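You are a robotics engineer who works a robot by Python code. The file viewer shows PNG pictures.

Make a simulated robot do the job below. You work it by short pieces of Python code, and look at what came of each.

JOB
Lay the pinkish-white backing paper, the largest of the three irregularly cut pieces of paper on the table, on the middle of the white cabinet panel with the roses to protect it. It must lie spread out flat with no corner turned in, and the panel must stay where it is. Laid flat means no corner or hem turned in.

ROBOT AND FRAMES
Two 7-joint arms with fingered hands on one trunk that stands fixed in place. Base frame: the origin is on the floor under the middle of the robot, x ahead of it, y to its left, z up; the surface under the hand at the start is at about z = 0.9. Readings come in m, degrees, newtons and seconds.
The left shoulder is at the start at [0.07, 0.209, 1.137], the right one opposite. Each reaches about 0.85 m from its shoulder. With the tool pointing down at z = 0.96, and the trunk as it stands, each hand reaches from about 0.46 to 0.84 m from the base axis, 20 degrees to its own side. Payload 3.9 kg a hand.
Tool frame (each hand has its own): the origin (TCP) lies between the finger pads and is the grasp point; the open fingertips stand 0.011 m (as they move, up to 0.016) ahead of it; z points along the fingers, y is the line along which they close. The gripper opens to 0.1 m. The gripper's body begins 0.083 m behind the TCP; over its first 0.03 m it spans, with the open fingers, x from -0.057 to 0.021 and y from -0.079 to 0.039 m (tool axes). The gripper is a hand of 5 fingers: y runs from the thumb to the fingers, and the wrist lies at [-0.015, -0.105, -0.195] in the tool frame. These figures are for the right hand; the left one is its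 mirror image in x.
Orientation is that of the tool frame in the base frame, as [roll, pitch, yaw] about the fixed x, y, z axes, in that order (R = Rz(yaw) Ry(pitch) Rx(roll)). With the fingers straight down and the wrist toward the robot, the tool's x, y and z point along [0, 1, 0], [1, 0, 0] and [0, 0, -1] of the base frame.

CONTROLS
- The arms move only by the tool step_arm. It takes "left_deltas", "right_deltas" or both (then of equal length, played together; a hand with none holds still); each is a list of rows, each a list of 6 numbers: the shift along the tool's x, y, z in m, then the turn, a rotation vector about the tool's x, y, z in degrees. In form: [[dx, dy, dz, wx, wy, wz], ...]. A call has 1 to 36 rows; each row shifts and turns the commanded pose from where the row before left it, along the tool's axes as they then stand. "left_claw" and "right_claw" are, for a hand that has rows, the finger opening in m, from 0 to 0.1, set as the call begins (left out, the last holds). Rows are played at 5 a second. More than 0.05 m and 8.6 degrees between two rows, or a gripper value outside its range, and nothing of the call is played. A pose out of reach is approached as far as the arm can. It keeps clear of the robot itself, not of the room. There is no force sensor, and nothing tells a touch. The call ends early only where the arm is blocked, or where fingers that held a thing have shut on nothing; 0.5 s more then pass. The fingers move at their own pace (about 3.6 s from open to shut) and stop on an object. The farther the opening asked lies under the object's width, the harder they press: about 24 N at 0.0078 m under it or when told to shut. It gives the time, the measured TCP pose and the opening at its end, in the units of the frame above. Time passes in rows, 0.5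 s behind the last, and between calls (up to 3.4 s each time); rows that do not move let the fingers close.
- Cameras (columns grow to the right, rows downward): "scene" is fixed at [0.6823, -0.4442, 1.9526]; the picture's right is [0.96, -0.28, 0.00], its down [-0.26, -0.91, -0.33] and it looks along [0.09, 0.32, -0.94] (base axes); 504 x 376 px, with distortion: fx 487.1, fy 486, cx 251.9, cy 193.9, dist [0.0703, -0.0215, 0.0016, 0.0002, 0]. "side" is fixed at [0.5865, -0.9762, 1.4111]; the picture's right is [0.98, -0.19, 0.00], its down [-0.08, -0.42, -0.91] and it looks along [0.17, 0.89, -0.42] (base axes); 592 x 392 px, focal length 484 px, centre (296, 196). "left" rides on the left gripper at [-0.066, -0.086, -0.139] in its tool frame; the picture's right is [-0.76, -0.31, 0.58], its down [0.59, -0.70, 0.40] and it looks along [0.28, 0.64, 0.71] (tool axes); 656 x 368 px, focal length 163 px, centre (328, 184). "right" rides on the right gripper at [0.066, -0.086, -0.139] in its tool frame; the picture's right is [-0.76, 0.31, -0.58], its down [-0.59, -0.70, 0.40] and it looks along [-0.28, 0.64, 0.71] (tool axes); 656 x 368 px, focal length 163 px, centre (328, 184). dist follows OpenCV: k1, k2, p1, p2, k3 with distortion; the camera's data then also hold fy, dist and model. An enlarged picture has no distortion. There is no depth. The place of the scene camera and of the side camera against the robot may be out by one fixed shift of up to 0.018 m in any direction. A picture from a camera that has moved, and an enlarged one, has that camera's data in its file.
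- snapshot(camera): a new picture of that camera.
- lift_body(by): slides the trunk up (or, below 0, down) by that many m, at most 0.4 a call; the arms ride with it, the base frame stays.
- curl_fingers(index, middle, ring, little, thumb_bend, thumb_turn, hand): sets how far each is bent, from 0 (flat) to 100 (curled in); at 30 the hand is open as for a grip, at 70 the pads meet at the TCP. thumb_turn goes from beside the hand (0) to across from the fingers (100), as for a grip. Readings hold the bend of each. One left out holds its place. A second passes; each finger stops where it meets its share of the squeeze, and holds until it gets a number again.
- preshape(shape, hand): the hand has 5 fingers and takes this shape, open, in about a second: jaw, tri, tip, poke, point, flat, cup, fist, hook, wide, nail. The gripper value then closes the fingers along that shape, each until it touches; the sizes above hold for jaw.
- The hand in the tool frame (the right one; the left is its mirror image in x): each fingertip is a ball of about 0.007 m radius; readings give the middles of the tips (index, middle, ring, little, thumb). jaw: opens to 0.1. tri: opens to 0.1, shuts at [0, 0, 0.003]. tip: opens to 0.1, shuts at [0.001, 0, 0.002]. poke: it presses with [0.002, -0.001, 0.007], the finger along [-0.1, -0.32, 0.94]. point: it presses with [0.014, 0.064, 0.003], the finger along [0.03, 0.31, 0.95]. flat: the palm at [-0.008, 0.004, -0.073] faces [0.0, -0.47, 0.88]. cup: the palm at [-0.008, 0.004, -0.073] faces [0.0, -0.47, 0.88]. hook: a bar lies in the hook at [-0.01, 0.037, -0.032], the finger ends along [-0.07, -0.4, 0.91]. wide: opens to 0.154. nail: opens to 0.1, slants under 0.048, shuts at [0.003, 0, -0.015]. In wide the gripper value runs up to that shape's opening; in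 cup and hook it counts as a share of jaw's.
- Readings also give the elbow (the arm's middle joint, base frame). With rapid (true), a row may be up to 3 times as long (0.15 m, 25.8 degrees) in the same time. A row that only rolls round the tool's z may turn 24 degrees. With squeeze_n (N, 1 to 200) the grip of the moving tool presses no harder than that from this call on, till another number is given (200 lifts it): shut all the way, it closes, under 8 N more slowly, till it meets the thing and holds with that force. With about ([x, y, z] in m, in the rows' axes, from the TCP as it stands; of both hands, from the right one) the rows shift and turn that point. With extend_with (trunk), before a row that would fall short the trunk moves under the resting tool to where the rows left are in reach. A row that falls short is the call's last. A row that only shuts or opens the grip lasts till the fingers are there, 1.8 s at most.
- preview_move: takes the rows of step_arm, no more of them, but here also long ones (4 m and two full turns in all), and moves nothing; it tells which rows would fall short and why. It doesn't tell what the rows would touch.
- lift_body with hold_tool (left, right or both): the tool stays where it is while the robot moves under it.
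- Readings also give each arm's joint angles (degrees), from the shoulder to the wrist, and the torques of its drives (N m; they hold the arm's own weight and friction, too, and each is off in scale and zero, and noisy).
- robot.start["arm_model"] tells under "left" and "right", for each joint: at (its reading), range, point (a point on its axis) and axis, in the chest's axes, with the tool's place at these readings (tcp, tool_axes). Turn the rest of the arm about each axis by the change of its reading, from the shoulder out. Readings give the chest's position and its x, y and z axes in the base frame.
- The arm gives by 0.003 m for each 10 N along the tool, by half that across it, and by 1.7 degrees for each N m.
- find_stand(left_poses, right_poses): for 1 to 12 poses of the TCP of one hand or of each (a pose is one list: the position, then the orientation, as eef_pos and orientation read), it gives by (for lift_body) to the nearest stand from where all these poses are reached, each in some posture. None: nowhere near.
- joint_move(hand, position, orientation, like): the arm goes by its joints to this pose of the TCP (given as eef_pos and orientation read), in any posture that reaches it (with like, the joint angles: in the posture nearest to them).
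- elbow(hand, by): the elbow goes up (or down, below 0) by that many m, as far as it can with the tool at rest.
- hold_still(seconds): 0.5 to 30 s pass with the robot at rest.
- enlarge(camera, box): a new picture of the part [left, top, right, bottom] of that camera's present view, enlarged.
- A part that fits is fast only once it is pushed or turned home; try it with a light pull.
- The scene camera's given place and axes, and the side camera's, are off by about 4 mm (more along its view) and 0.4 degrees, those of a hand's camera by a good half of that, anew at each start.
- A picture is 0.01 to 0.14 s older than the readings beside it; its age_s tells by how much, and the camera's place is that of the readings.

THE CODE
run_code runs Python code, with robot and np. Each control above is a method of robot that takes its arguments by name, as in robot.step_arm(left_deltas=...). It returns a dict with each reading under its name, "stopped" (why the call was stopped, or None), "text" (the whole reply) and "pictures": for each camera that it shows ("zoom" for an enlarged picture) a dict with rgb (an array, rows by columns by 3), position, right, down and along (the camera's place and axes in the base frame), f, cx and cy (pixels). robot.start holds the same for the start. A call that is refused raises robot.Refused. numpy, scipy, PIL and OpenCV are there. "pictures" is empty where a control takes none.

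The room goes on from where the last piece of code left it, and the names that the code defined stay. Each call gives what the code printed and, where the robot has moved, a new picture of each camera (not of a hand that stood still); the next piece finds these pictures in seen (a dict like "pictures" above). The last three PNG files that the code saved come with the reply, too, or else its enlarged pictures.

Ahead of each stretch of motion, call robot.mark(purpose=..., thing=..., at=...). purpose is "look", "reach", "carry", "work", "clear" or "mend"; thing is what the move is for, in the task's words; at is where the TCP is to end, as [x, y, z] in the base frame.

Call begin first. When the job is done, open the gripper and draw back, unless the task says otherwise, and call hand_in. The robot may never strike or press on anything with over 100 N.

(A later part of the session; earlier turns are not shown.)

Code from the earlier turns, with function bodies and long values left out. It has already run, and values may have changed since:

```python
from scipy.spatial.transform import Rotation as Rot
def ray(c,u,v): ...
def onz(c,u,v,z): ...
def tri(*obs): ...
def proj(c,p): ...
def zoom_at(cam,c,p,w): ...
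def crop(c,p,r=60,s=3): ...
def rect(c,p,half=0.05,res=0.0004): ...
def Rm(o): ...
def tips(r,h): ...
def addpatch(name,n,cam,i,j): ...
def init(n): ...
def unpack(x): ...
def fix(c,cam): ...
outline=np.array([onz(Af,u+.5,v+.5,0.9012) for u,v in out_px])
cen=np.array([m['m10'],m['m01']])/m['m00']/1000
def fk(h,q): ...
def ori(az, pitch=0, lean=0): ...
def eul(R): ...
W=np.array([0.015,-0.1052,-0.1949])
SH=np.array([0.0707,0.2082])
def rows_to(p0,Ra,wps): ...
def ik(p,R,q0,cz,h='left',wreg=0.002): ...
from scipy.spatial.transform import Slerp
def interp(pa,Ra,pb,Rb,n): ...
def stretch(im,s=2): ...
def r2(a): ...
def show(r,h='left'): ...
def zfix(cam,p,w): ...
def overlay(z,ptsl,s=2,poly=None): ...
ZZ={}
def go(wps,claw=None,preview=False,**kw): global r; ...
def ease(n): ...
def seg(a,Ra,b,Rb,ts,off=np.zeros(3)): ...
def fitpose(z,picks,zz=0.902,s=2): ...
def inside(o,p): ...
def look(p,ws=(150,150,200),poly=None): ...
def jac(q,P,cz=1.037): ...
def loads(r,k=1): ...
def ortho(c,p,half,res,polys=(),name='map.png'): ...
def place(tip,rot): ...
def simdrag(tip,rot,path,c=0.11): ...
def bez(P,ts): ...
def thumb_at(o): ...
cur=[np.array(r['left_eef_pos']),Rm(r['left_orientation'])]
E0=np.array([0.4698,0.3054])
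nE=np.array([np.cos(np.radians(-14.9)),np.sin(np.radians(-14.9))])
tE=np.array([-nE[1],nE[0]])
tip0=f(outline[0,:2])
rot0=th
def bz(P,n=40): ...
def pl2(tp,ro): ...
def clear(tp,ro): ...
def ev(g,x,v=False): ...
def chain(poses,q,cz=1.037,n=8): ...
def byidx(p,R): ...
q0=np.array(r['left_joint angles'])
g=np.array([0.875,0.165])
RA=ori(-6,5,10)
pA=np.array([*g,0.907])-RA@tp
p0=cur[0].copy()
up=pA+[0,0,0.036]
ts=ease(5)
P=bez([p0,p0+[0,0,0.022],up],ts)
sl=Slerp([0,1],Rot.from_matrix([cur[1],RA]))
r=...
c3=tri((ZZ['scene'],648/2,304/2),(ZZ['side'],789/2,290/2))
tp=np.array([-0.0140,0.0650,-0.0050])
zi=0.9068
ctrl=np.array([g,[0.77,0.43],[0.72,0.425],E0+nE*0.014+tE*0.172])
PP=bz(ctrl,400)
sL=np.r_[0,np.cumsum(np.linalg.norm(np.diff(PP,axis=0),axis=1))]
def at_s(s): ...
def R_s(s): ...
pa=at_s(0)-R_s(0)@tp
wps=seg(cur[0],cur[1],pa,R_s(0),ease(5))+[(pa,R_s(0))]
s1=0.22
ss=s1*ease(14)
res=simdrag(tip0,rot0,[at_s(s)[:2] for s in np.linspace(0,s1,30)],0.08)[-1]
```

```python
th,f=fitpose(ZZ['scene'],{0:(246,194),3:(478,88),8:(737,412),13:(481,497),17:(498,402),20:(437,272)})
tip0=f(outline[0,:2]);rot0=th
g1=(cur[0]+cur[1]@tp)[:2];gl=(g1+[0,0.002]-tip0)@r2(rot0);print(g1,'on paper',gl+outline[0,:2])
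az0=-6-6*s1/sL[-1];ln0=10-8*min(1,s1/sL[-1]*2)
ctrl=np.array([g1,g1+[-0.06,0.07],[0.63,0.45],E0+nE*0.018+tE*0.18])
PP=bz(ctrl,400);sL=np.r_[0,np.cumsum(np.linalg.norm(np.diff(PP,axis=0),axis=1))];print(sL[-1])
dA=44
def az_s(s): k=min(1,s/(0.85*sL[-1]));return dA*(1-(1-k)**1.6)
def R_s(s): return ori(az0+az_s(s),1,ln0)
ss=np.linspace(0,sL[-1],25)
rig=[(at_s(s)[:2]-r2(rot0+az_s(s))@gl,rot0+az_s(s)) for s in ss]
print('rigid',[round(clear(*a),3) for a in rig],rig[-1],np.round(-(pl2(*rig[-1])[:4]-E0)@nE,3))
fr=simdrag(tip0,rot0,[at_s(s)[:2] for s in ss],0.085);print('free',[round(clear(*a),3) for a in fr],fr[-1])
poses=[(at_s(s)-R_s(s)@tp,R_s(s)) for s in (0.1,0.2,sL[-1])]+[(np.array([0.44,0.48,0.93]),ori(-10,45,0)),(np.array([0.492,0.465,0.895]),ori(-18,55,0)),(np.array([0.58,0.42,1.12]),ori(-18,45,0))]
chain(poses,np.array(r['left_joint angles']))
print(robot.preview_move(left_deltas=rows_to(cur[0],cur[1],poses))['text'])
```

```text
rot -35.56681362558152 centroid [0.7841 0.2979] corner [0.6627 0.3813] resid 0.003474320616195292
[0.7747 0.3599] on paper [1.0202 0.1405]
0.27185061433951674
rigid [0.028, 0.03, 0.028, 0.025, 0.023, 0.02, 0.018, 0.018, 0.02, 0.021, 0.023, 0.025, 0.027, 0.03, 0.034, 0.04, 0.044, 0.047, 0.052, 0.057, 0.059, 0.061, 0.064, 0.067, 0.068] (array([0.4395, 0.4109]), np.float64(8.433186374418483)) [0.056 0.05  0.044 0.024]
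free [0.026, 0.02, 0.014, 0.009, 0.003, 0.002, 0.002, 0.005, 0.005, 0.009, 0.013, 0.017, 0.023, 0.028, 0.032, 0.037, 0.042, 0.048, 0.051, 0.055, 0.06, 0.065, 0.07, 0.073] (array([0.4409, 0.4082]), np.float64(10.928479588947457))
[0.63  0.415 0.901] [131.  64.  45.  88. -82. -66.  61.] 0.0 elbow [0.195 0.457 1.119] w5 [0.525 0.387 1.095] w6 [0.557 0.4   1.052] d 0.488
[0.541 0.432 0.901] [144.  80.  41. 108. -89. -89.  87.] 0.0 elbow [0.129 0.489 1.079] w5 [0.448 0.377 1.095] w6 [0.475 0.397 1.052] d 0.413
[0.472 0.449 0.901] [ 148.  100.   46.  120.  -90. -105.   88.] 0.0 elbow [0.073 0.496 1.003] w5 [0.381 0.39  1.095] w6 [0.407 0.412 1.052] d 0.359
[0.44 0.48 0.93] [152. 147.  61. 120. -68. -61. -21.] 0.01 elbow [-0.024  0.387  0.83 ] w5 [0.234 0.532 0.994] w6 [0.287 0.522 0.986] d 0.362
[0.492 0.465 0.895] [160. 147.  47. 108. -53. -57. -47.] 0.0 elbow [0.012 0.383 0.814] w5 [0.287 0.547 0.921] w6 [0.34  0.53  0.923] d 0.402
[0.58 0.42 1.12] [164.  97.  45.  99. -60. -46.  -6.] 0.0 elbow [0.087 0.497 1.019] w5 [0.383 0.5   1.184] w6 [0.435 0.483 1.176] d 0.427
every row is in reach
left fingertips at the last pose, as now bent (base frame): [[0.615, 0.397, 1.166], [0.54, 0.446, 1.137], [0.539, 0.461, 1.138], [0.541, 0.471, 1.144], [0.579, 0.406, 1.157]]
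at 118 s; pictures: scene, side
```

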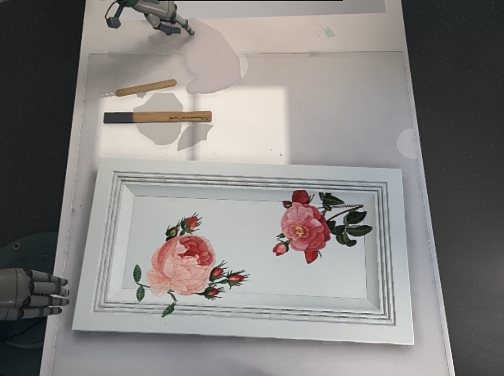

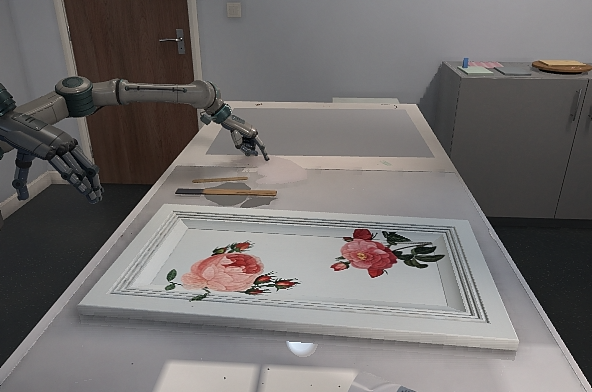

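```python
ctrl=np.array([g1,g1+[-0.045,0.075],[0.64,0.445],E0+nE*0.013+tE*0.16])
PP=bz(ctrl,400);sL=np.r_[0,np.cumsum(np.linalg.norm(np.diff(PP,axis=0),axis=1))]
ss=np.linspace(0,sL[-1],25)
rig=[(at_s(s)[:2]-r2(rot0+az_s(s))@gl,rot0+az_s(s)) for s in ss];fr=simdrag(tip0,rot0,[at_s(s)[:2] for s in ss],0.085)
print(min(clear(*a) for a in rig),min(clear(*a) for a in fr))
robot.mark(purpose='work',thing='backing paper (slide it to the table edge)',at=[float(a) for a in at_s(sL[-1])-R_s(sL[-1])@tp])
go([(at_s(s)-R_s(s)@tp,R_s(s)) for s in sL[-1]*ease(18)])
look(at_s(sL[-1])+[0.03,-0.04,0],(170,140,0),poly=np.c_[pl2(*rig[-1]),np.full(len(outline),0.902)])
```

```text
0.0214827281096631 0.004420860869193882
cmd [0.4623 0.4307 0.9014] [179.   -2.9 125.4]
t 121.5 stopped None
eef_pos [0.4619, 0.4324, 0.9003]
orientation [179.1, -2.6, 125.5]
opening 0.0001
bend [25.0, 100.0, 100.0, 100.0, 100.0, 87.0]
fingertips [[-0.014, 0.0635, -0.0047], [0.01, -0.0186, -0.0449], [0.0226, -0.0221, -0.0508], [0.0343, -0.0189, -0.0553], [-0.0168, 0.0303, -0.0233]]
joint angles [149.1, 101.2, 45.4, 124.2, -89.5, -108.8, 91.6]
joint torques [4.53, -9.92, 7.1, 0.31, -0.46, -0.16, 0.07]
elbow [0.0709, 0.4949, 0.9956]
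chest [-0.001, 0.0002, 1.038]
[[0.5218 0.4576 0.9054]
 [0.4416 0.4277 0.9453]
 [0.4315 0.4356 0.9517]
 [0.4274 0.4468 0.9568]
 [0.4966 0.4352 0.9233]]
at 122 s; pictures: scene, left, side, scene_o.png, side_o.png
```

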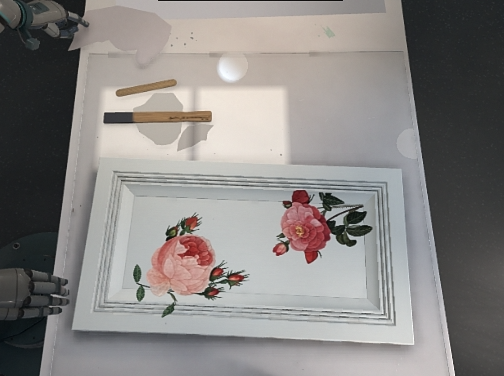

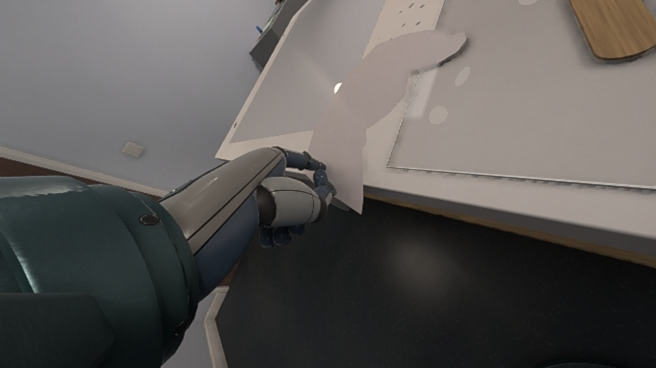

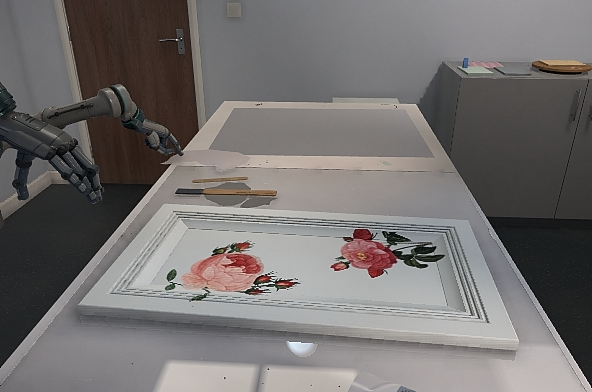

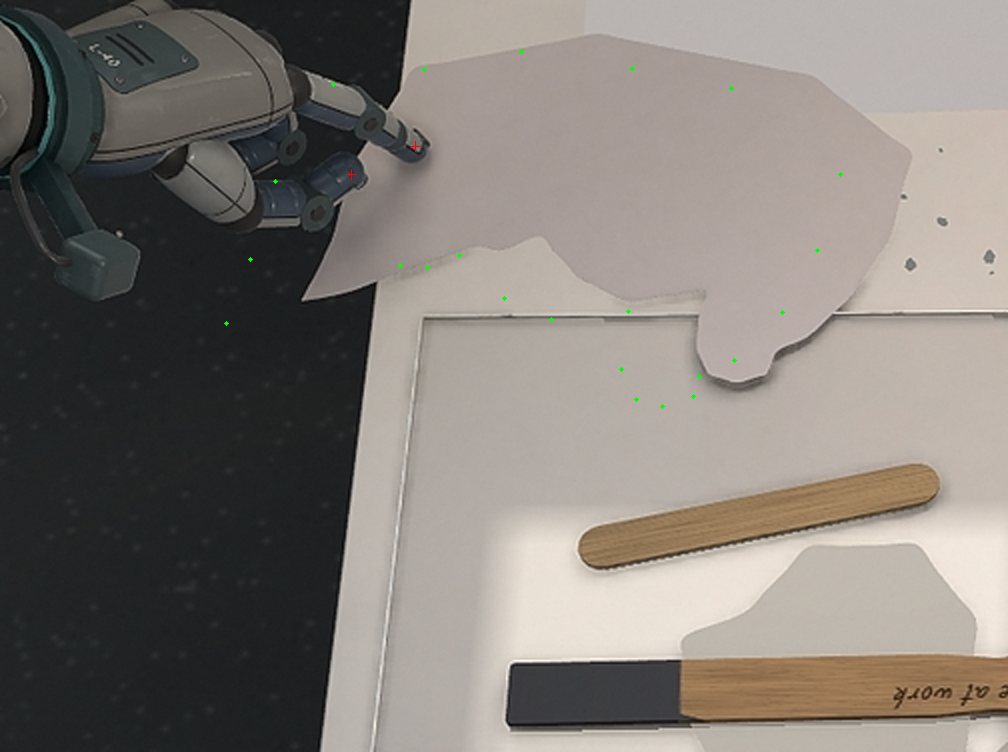

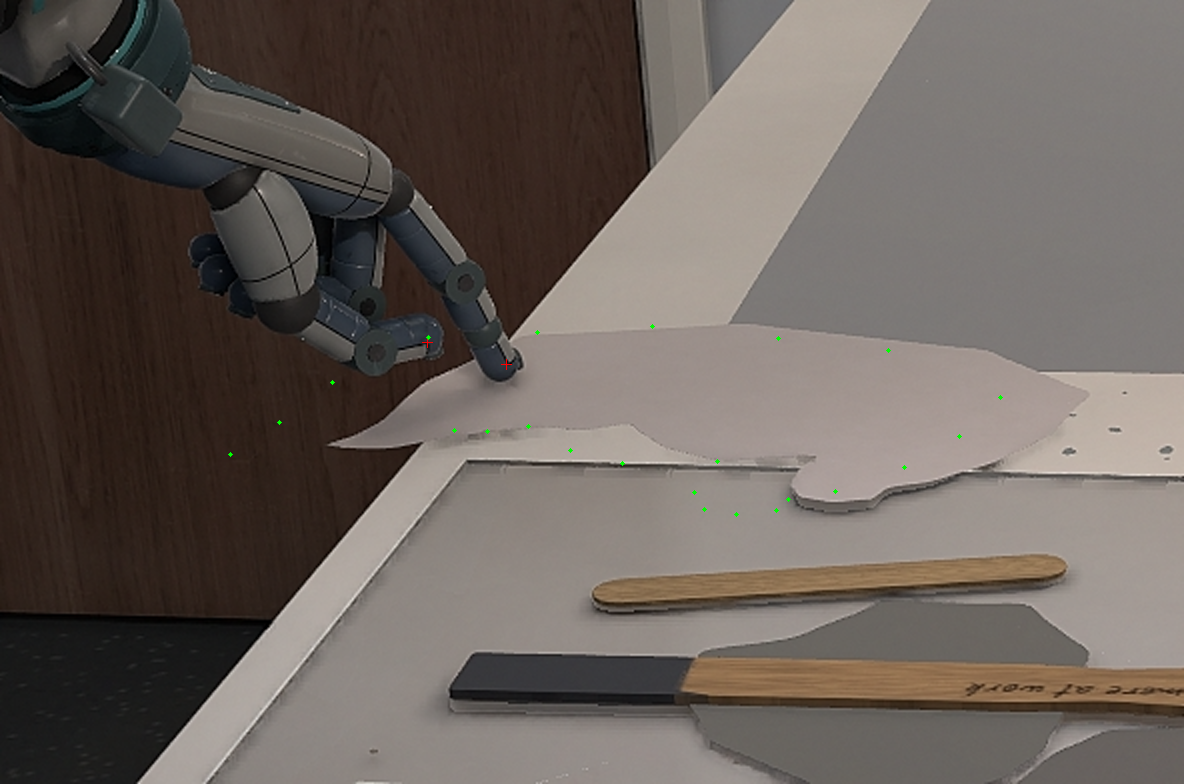

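```python
th,f=fitpose(ZZ['scene'],{0:(301,300),3:(413,67),8:(912,155),17:(706,289),20:(543,236)})
look(np.array([0.50,0.45,0.905]),(70,60,200))
```

```text
rot 8.251480524211166 centroid [0.6087 0.4185] corner [0.4634 0.3946] resid 0.0022349870953491946
at 122 s; pictures: scene_o.png, side_o.png, left_o.png
```

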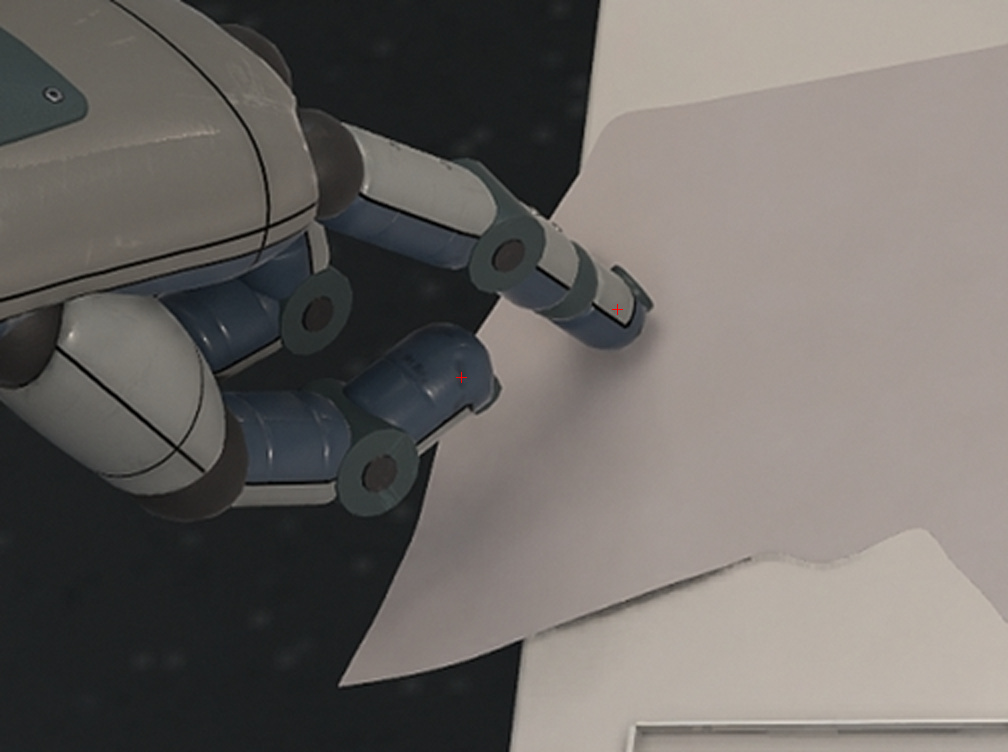

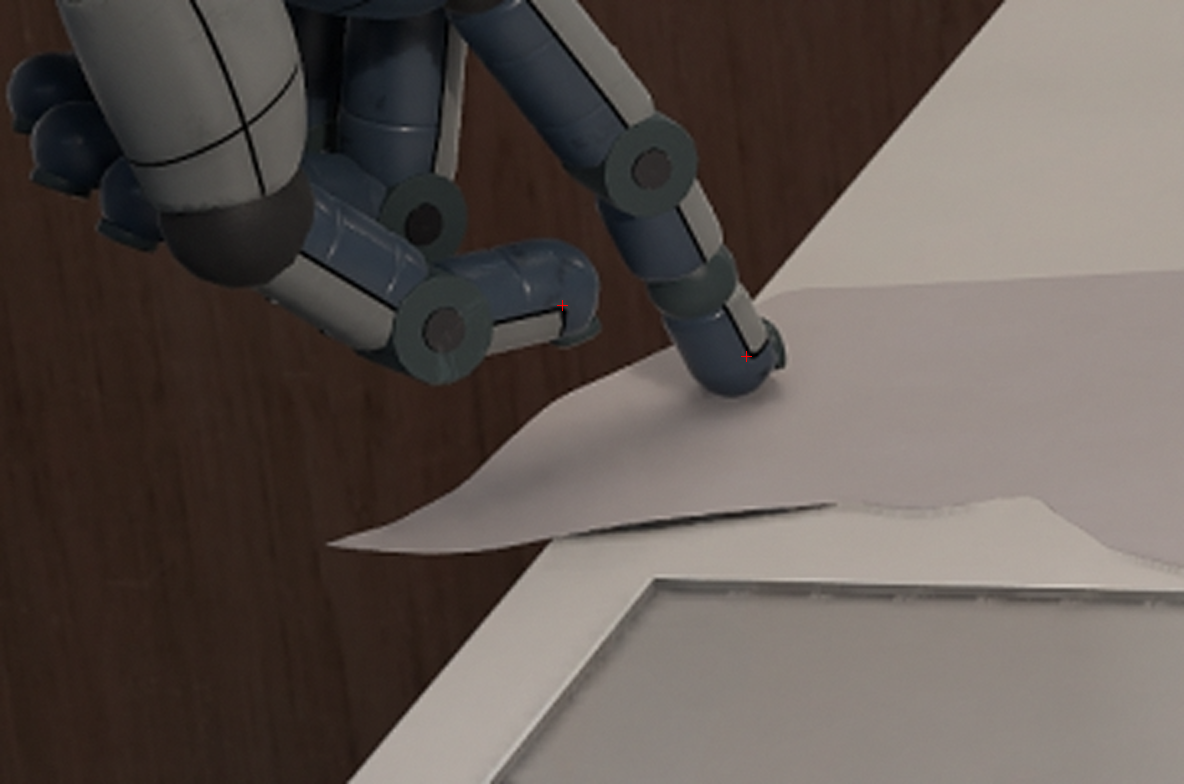

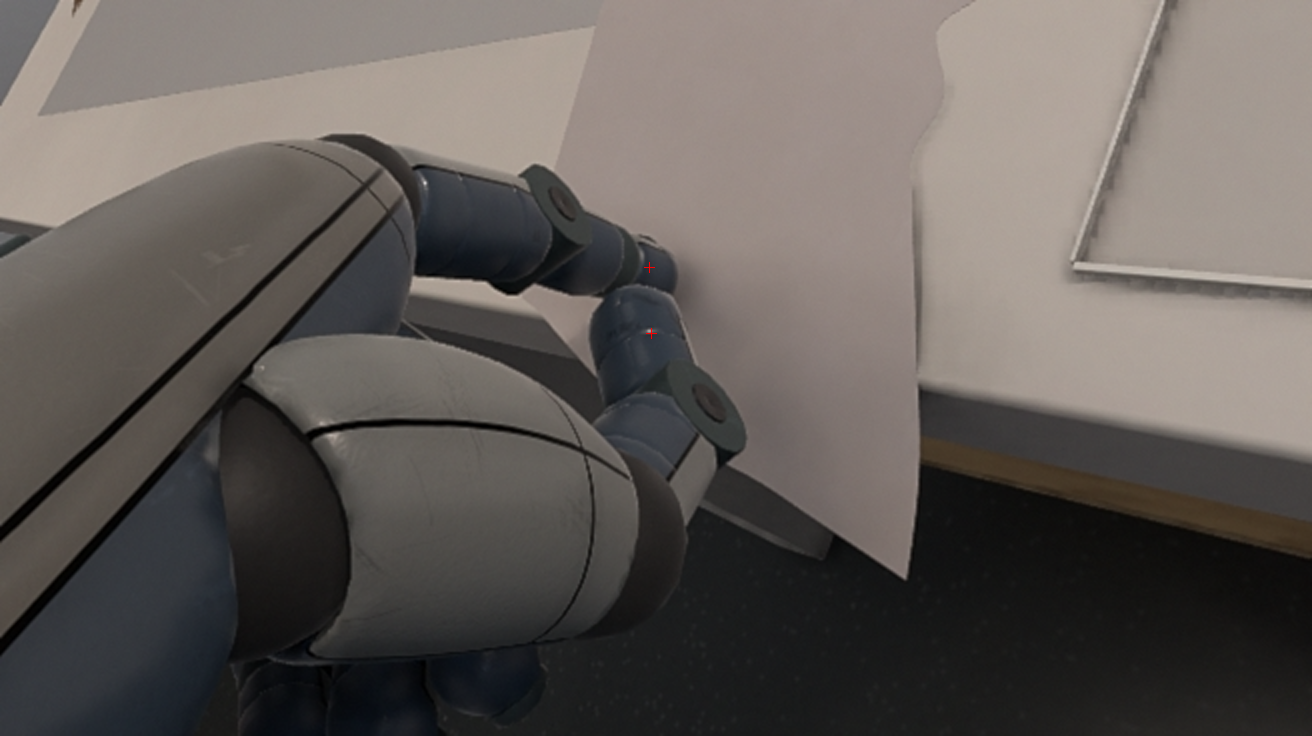

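```python
S,D,L=ZZ['scene'],ZZ['side'],ZZ['left']
print('finger',tri((S,609/2,313/2),(D,731/2,354/2)))
print('tip',tri((S,339/2,686/2),(D,327/2,545/2)),tri((S,339/2,686/2),(D,327/2,545/2),(L,907/2,579/2)))
print('edge',(onz(S,522/2,645/2,.9)[:2]-E0)@nE,(onz(S,590/2,80/2,.9)[:2]-E0)@nE,(onz(D,550/2,541/2,.9)[:2]-E0)@nE,(onz(L,930/2,383/2,.9)[:2]-E0)@nE)
print('over',-(f(outline[:4,:2])-E0)@nE,(f(outline[:4,:2])-E0)@tE,'cen',(f(cen)-E0)@nE,(f(cen)-E0)@tE)
print('leg foot',(onz(L,825/2,558/2,0)[:2]-E0)@nE,(onz(L,825/2,558/2,0)[:2]-E0)@tE)
```

```text
finger (array([0.5201, 0.4565, 0.9063]), [0.0005, 0.0005])
tip (array([0.4617, 0.3952, 0.9021]), [0.0002, 0.0002]) (array([0.4622, 0.3957, 0.9023]), [0.0007, 0.0007, 0.0013])
edge -0.0007166325999606208 -0.0003859011736253168 -0.00028080634479311787 -0.0003321394893659737
over [ 0.0291  0.0224  0.0164 -0.0036] [0.0845 0.1163 0.1565 0.2067] cen 0.10512539477230132 0.14499391281800394
leg foot 0.0457743864120533 0.7423408099420749
at 122 s; pictures: none, as the robot has not moved
```

```python
def EP(n,t,z): return np.r_[E0+nE*n+tE*t,z]
a=cur[0]+cur[1]@tp;b=EP(0.056,0.152,0.9071);c=EP(0.018,0.152,0.9071);RB=ori(-10,3,2)
robot.mark(purpose='work',thing='backing paper (draw it farther over the table edge)',at=[float(x) for x in c-RB@tp])
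ts=ease(10);P=bez([a,a+[0,0,0.022],b+[0,0,0.022],b],ts);sl=Slerp([0,1],Rot.from_matrix([cur[1],RB]))
ks=np.array([0,0.04,0.17,0.34,0.52,0.70,0.86,0.97,1,1])
wps=[(p-sl(k).as_matrix()@tp,sl(k).as_matrix()) for p,k in zip(P,ks)]+seg(b,RB,c,RB,ease(6),tp)
go(wps)
look(np.array([0.52,0.44,0.9]),(130,80,240))
```

```text
cmd [0.465  0.4728 0.8992] [177.   -2.   80.1]
t 125.1 stopped None
eef_pos [0.4642, 0.4745, 0.8973]
orientation [177.0, -1.6, 80.2]
opening 0.0001
bend [25.0, 100.0, 100.0, 100.0, 100.0, 87.0]
fingertips [[-0.0145, 0.0637, -0.0034], [0.01, -0.0186, -0.0449], [0.0226, -0.0221, -0.0508], [0.0343, -0.0189, -0.0553], [-0.0168, 0.0303, -0.0233]]
joint angles [147.2, 111.3, 54.0, 109.5, -72.1, -87.6, 17.7]
joint torques [3.67, -10.9, 7.19, 1.29, 0.12, 0.19, 0.01]
elbow [0.0376, 0.4848, 0.9615]
chest [-0.0011, 0.0002, 1.038]
[[0.5242 0.4492 0.9036]
 [0.4451 0.4867 0.9414]
 [0.4434 0.4996 0.9475]
 [0.4483 0.5105 0.9525]
 [0.4898 0.4523 0.9217]]
at 125 s; pictures: scene, left, side, scene_o.png, side_o.png, left_o.png
```

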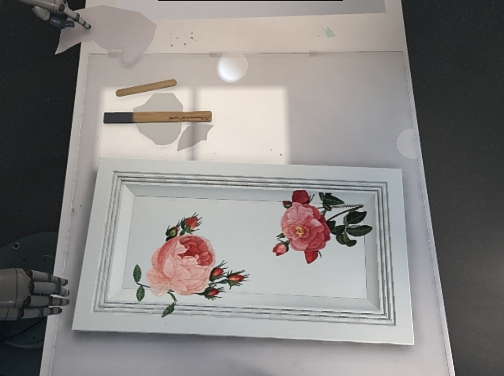

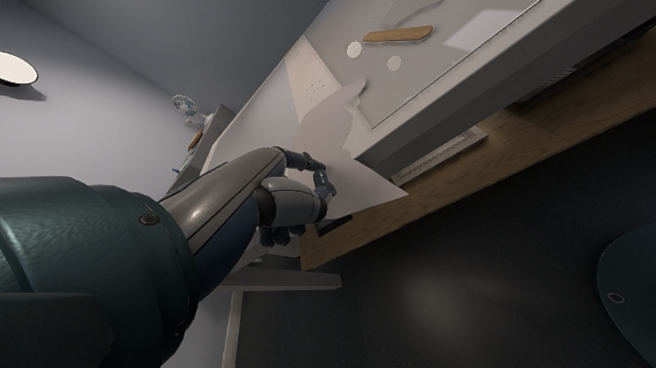

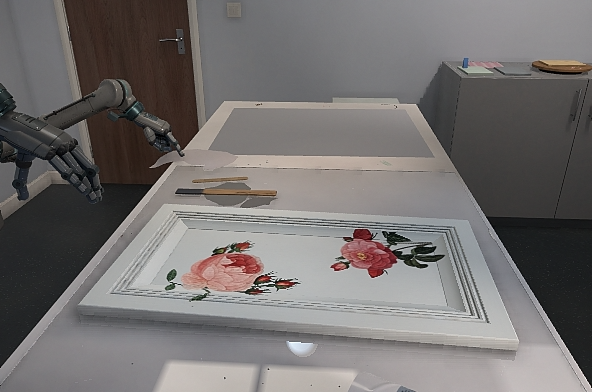

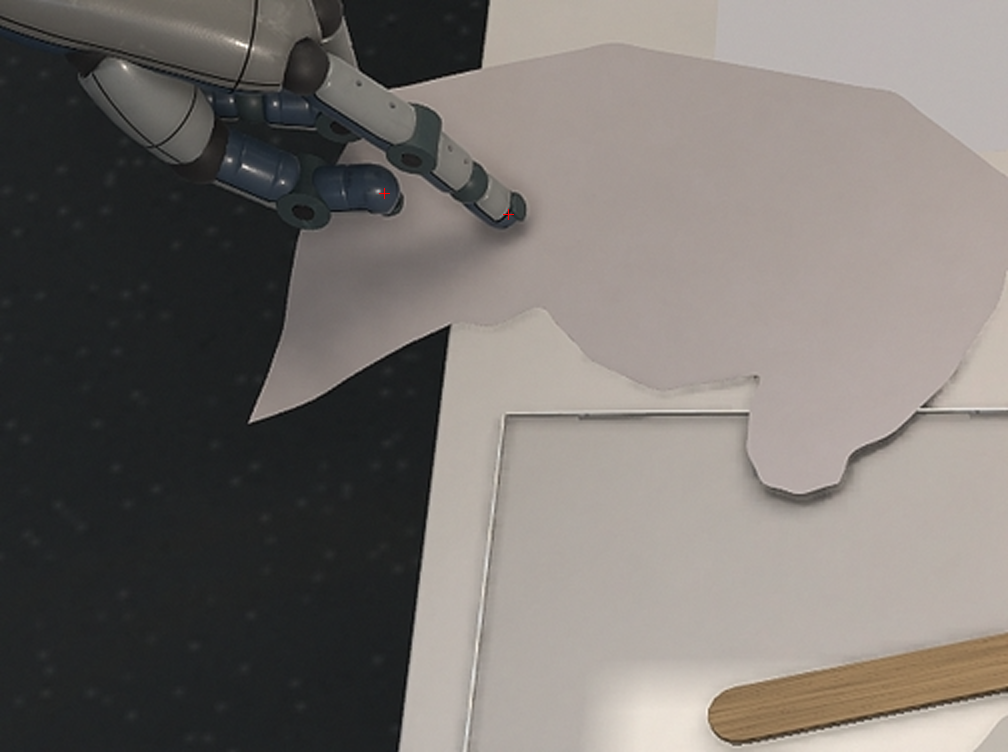

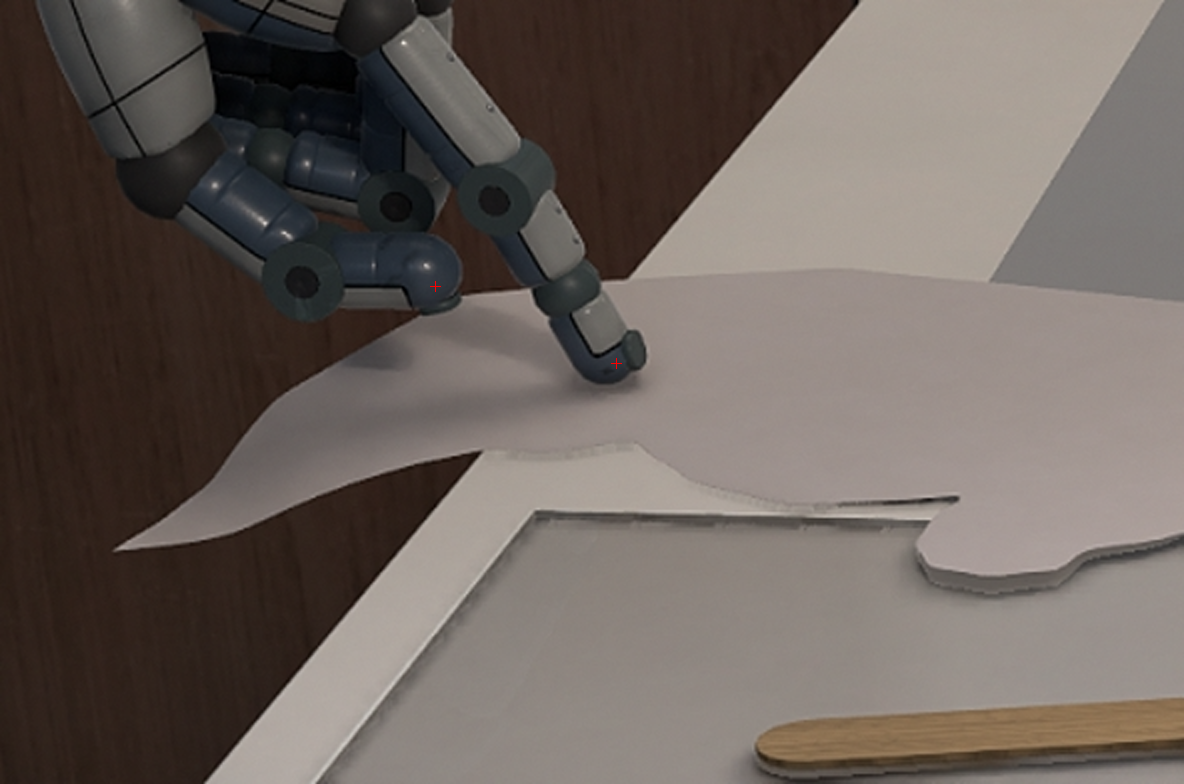

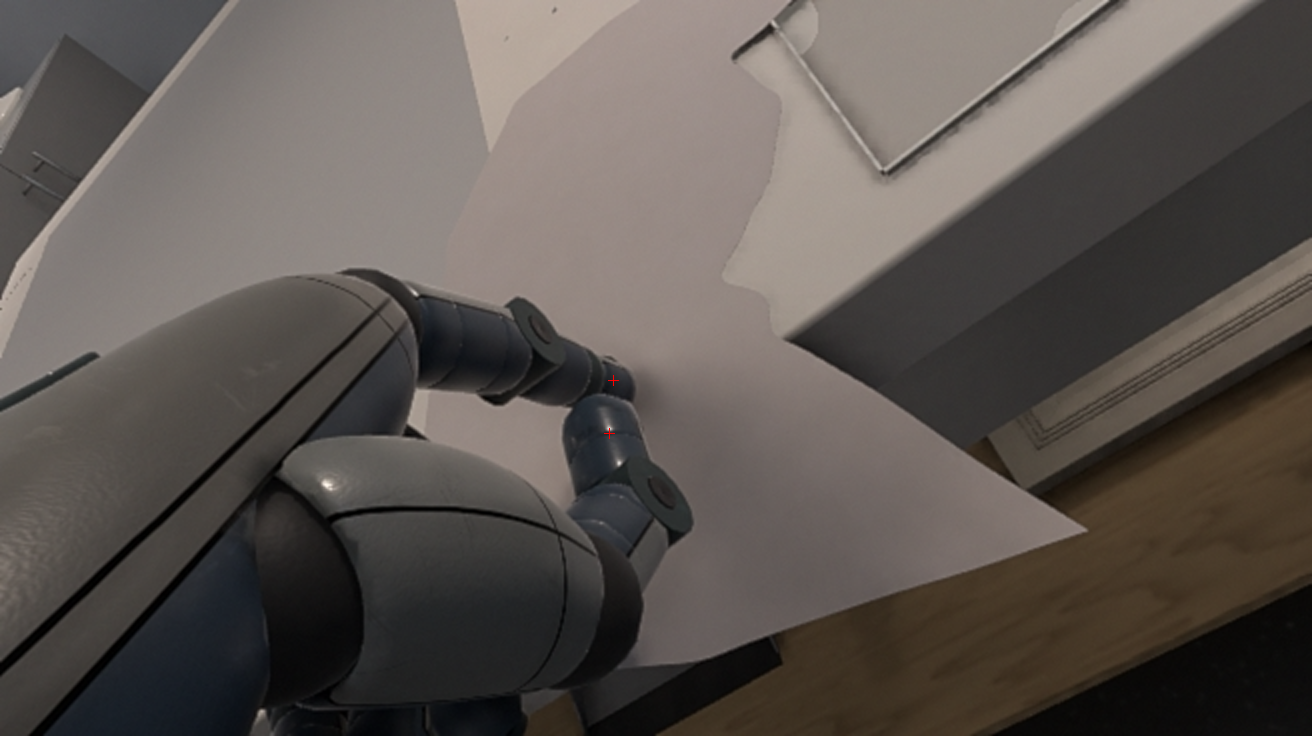

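```python
S,D,L=ZZ['scene'],ZZ['side'],ZZ['left']
def nt(p): return np.round([(p[:2]-E0)@nE,(p[:2]-E0)@tE,p[2]],4)
print('tip',nt(tri((S,248/2,424/2),(D,113/2,550/2),(L,1087/2,532/2))[0]))
x=tri((S,299/2,230/2),(D,275/2,402/2));print('idx2',nt(x[0]),x[1])
th,f=fitpose(S,{5:(612,42),17:(759,374),20:(541,307),7:(892,92)})
print(nt(onz(S,541/2,307/2,.902)),nt(onz(S,759/2,374/2,.902)))
th,f=fitpose(S,{17:(759,374),20:(541,307)})
print('over',-(f(outline[:4,:2])-E0)@nE,(f(outline[:4,:2])-E0)@tE,'cen',(f(cen)-E0)@nE,(f(cen)-E0)@tE)
HP=np.array([[-0.014,0.064,-0.004,.008],[-0.017,0.03,-0.023,.01],[-0.022,0.008,-0.02,.011],[-0.025,-0.02,-0.04,.013],[0.01,0,-0.036,.009],[0.01,-0.019,-0.045,.008],[0.034,-0.019,-0.055,.008],[-0.01,-0.04,-0.08,.02],[0,-0.079,-0.083,0]])
def pclear(p,R):
    o=[]
    for h in HP:
        n_,t_,z_=nt(p+R@h[:3]);o.append(np.hypot(max(0,-0.06-n_),z_-0.902)-h[3])
    return np.round(min(o[1:]),3),np.round(o[0],3)
RG=ori(-15,65,0);pre=EP(-0.10,0.147,0.912);pg=EP(-0.032,0.147,0.906)-RG@np.array([0,0,0.003])
ts=ease(13);P=bez([cur[0],cur[0]+[0,0,0.04],pre+[0,0,0.02],pre],ts);sl=Slerp([0,1],Rot.from_matrix([cur[1],RG]))
w1=[(p,sl(t).as_matrix()) for p,t in zip(P,ts)]
print([tuple(map(float,pclear(*w))) for w in w1])
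chain([w1[6],w1[-1],(pg,RG)],np.array(r['left_joint angles']))
go(w1+[(pg,RG)],preview=True)
```

```text
tip [-0.0678  0.0849  0.8875]
idx2 [-0.058   0.1562  0.8923] [0.0005, 0.0005]
rot 9.004257510652488 centroid [0.5718 0.4291] corner [0.4268 0.4032] resid 0.00193787512803123
[0.0291 0.1175 0.902 ] [0.1021 0.0906 0.902 ]
rot 9.798479174491181 centroid [0.5718 0.43  ] corner [0.4272 0.4022] resid 0.0006569500926455474
over [0.0661 0.0602 0.0553 0.0367] [0.0826 0.1146 0.1549 0.2057] cen 0.0664938270536878 0.14666854620919323
[(0.008, -0.001), (0.013, 0.008), (0.02, 0.019), (0.027, 0.032), (0.033, 0.044), (0.037, 0.053), (0.041, 0.06), (0.045, 0.064), (0.048, 0.066), (0.05, 0.065), (0.05, 0.065), (0.05, 0.064), (0.05, 0.064)]
[0.433 0.473 0.928] [156. 145.  61. 120. -69. -74. -12.] 0.0 elbow [-0.006  0.395  0.829] w5 [0.239 0.531 1.019] w6 [0.291 0.52  1.004] d 0.364
[0.411 0.473 0.912] [129. 147.  57. 115.  -9. -45. -84.] 0.01 elbow [-0.097  0.386  0.881] w5 [0.201 0.545 0.899] w6 [0.253 0.531 0.911] d 0.361
[0.474 0.456 0.907] [137. 139.  47. 112. -12. -36. -88.] 0.0 elbow [-0.053  0.413  0.873] w5 [0.264 0.528 0.894] w6 [0.316 0.514 0.906] d 0.374
PREVIEW every row is in reach
left fingertips at the last pose, as now bent (base frame): [[0.493, 0.439, 0.964], [0.429, 0.481, 0.907], [0.427, 0.495, 0.907], [0.427, 0.506, 0.912], [0.461, 0.444, 0.943]]
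at 125 s; pictures: scene, side
```

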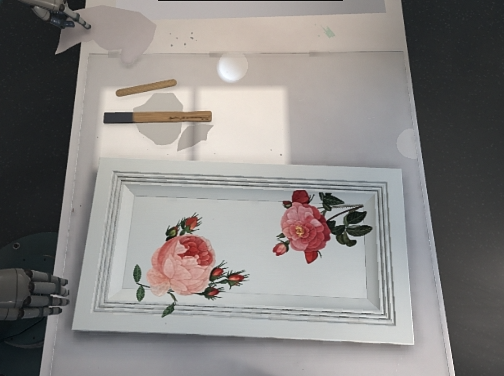

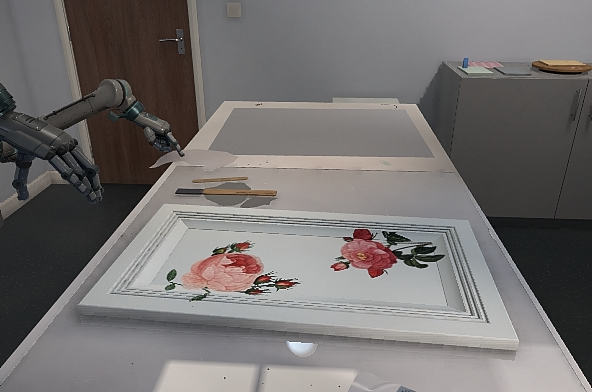

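```python
robot.mark(purpose='reach',thing='backing paper (overhanging edge)',at=[float(x) for x in pg])
if go(w1):
    r=robot.preshape(shape='tri',hand='left');show(r)
    look(np.array([0.45,0.45,0.9]),(110,80,240))
```

```text
cmd [0.411  0.4732 0.912 ] [115.   0.  75.]
t 128.0 stopped None
eef_pos [0.4104, 0.4764, 0.9112]
orientation [115.0, 0.4, 75.3]
opening 0.0931
bend [26.0, 100.0, 100.0, 100.0, 100.0, 87.0]
fingertips [[-0.0142, 0.0625, -0.0042], [0.01, -0.0186, -0.0449], [0.0226, -0.0221, -0.0508], [0.0343, -0.0189, -0.0553], [-0.0168, 0.0303, -0.0233]]
joint angles [128.3, 146.7, 56.9, 115.1, -7.8, -44.8, -84.8]
joint torques [-1.52, -7.62, 7.12, 4.27, 0.77, 0.2, 0.08]
elbow [-0.0987, 0.3876, 0.8841]
chest [-0.0008, 0.0004, 1.0376]
[[0.4288 0.4573 0.9697]
 [0.366  0.4984 0.9132]
 [0.3626 0.5123 0.9125]
 [0.3629 0.5244 0.9172]
 [0.3982 0.4625 0.9486]]
t 128.9 stopped None
eef_pos [0.4105, 0.4763, 0.9114]
orientation [115.1, 0.4, 75.2]
opening 0.0974
bend [30.0, 36.0, 95.0, 97.0, 30.0, 98.0]
fingertips [[-0.0094, 0.0561, 0.0001], [0.009, 0.0498, 0.0044], [0.0226, -0.0195, -0.0443], [0.0338, -0.0165, -0.05], [-0.0012, -0.055, 0.0045]]
joint angles [128.3, 146.7, 56.9, 115.2, -7.9, -44.8, -84.6]
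joint torques [-1.53, -7.39, 7.17, 4.49, 0.74, 0.13, 0.09]
elbow [-0.0987, 0.3876, 0.8841]
chest [-0.0009, 0.0004, 1.0376]
[[0.4313 0.4615 0.9622]
 [0.4372 0.4789 0.9546]
 [0.3695 0.5105 0.9124]
 [0.3686 0.5224 0.9174]
 [0.3915 0.4797 0.8597]]
at 129 s; pictures: scene, left, side, scene_o.png, side_o.png, left_o.png
```

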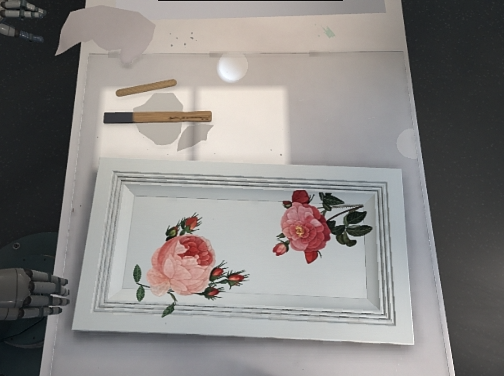

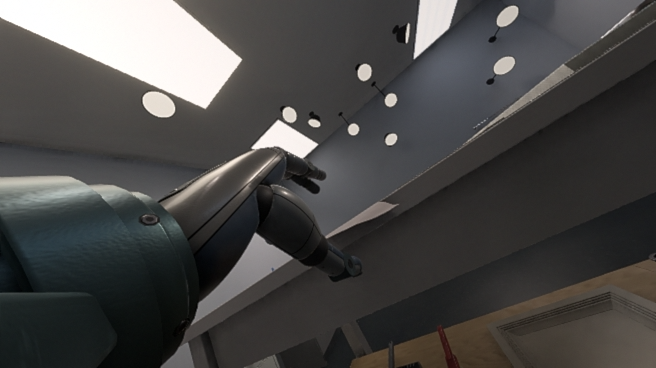

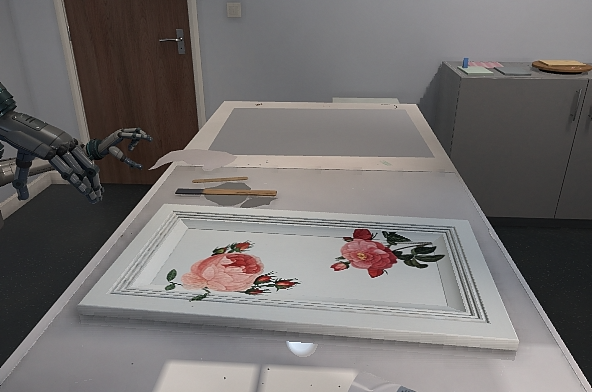

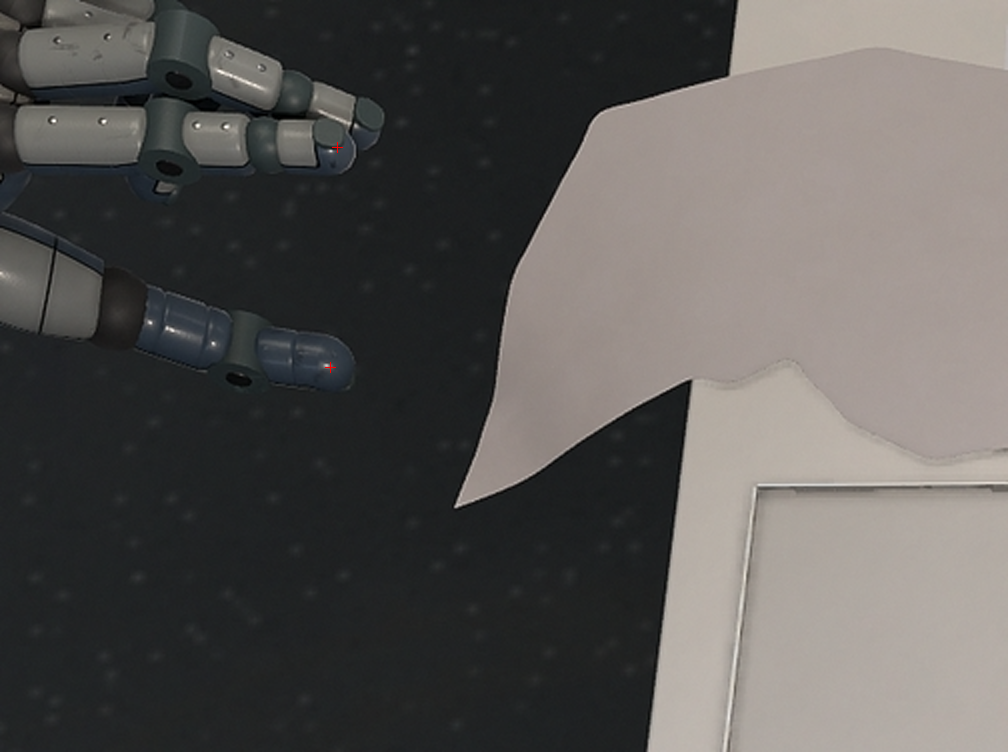

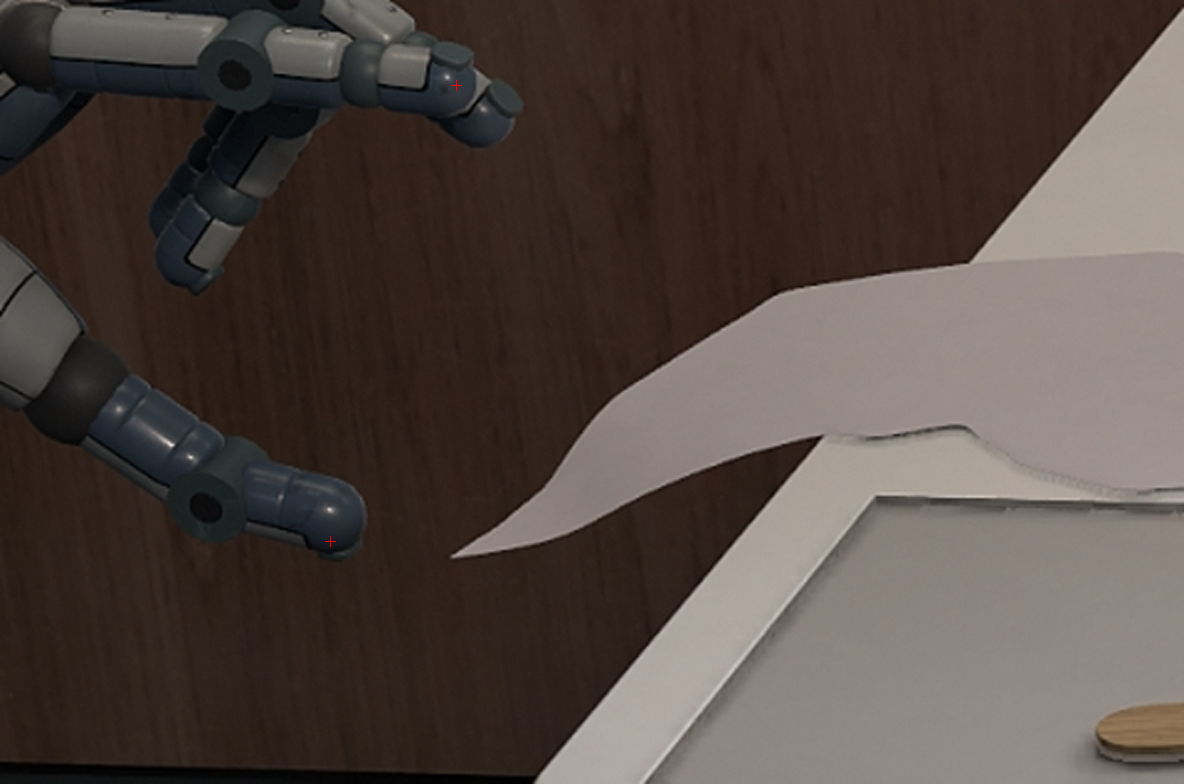

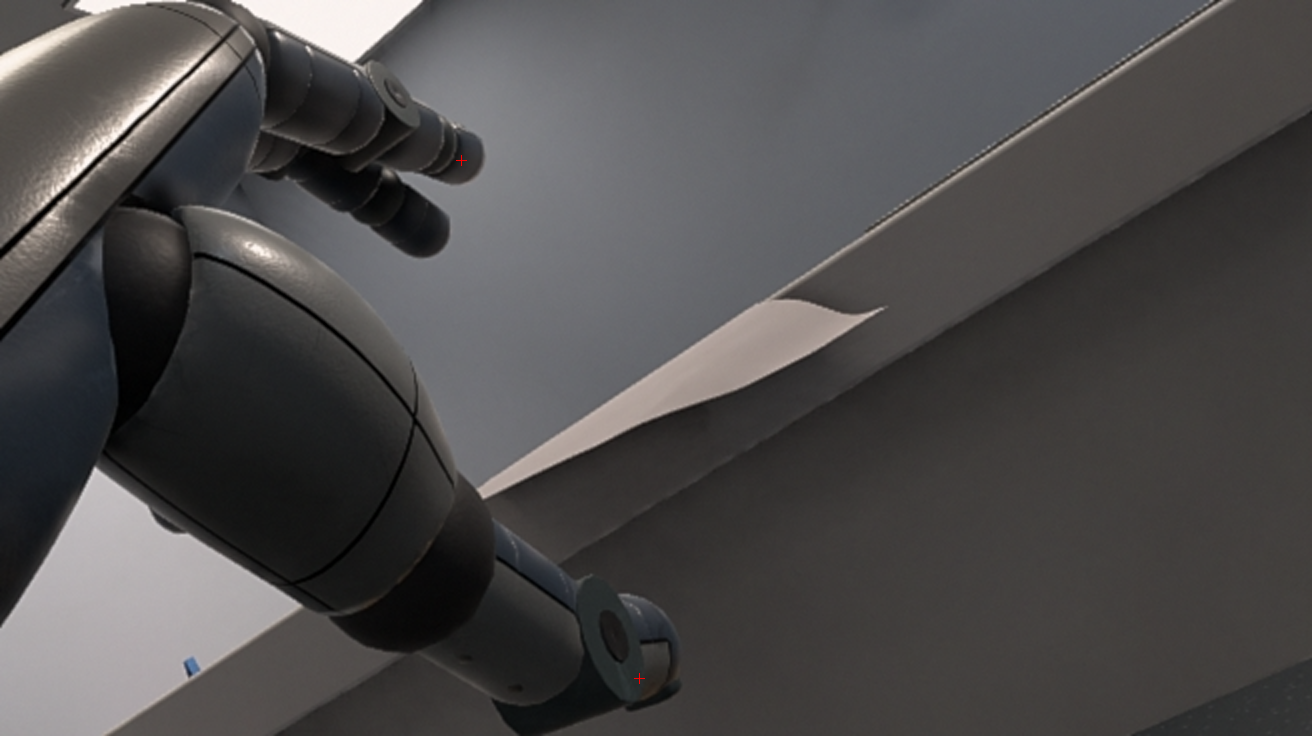

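```python
pg=EP(-0.023,0.145,0.904)-RG@np.array([0,0,0.003])
robot.mark(purpose='reach',thing='backing paper (overhanging edge)',at=[float(x) for x in pg+[0,0,0.007]])
if go(seg(cur[0],RG,pg,RG,ease(7)),claw=0.056,squeeze_n=12):
    go(seg(pg,RG,pg+[0,0,0.007],RG,list(ease(9))+[1,1,1]),claw=0.0)
look(np.array([0.49,0.45,0.905]),(110,70,200))
```

```text
cmd [0.4822 0.4521 0.9053] [115.   0.  75.]
t 130.8 stopped None
eef_pos [0.4814, 0.4537, 0.903]
orientation [115.1, 0.4, 75.2]
opening 0.0586
bend [47.0, 48.0, 94.0, 96.0, 47.0, 100.0]
fingertips [[-0.0087, 0.0349, 0.0038], [0.0091, 0.0354, 0.0044], [0.0244, -0.0173, -0.0411], [0.034, -0.015, -0.0489], [0.0, -0.0366, 0.0026]]
joint angles [134.5, 135.5, 45.9, 111.5, -3.0, -33.2, -97.3]
joint torques [0.7, -8.04, 7.77, 4.56, 0.52, -0.07, 0.1]
elbow [-0.0533, 0.4278, 0.8904]
chest [0.0006, 0.0, 1.0376]
[[0.4969 0.4408 0.9331]
 [0.5021 0.4578 0.9331]
 [0.4446 0.4887 0.9046]
 [0.4411 0.4996 0.9099]
 [0.4686 0.4568 0.8688]]
cmd [0.4822 0.4521 0.9123] [115.   0.  75.]
t 138.2 stopped None
eef_pos [0.4809, 0.4554, 0.9115]
orientation [115.1, 0.4, 75.3]
opening 0.0
bend [72.0, 72.0, 100.0, 100.0, 70.0, 100.0]
fingertips [[-0.0089, 0.002, 0.0008], [0.0131, -0.0001, 0.0042], [0.0236, -0.0189, -0.0548], [0.0319, -0.0173, -0.063], [0.0005, -0.0063, 0.0034]]
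joint angles [133.8, 135.1, 47.1, 112.0, -3.0, -32.6, -96.6]
joint torques [1.32, -8.33, 7.72, 4.25, 0.58, -0.1, 0.09]
elbow [-0.0521, 0.4288, 0.8918]
chest [0.0007, 0.0, 1.0376]
[[0.4802 0.4464 0.913 ]
 [0.4879 0.4671 0.9095]
 [0.4311 0.4929 0.9175]
 [0.4267 0.5027 0.9223]
 [0.4814 0.4557 0.9043]]
at 138 s; pictures: scene, left, side, scene_o.png, side_o.png, left_o.png
```

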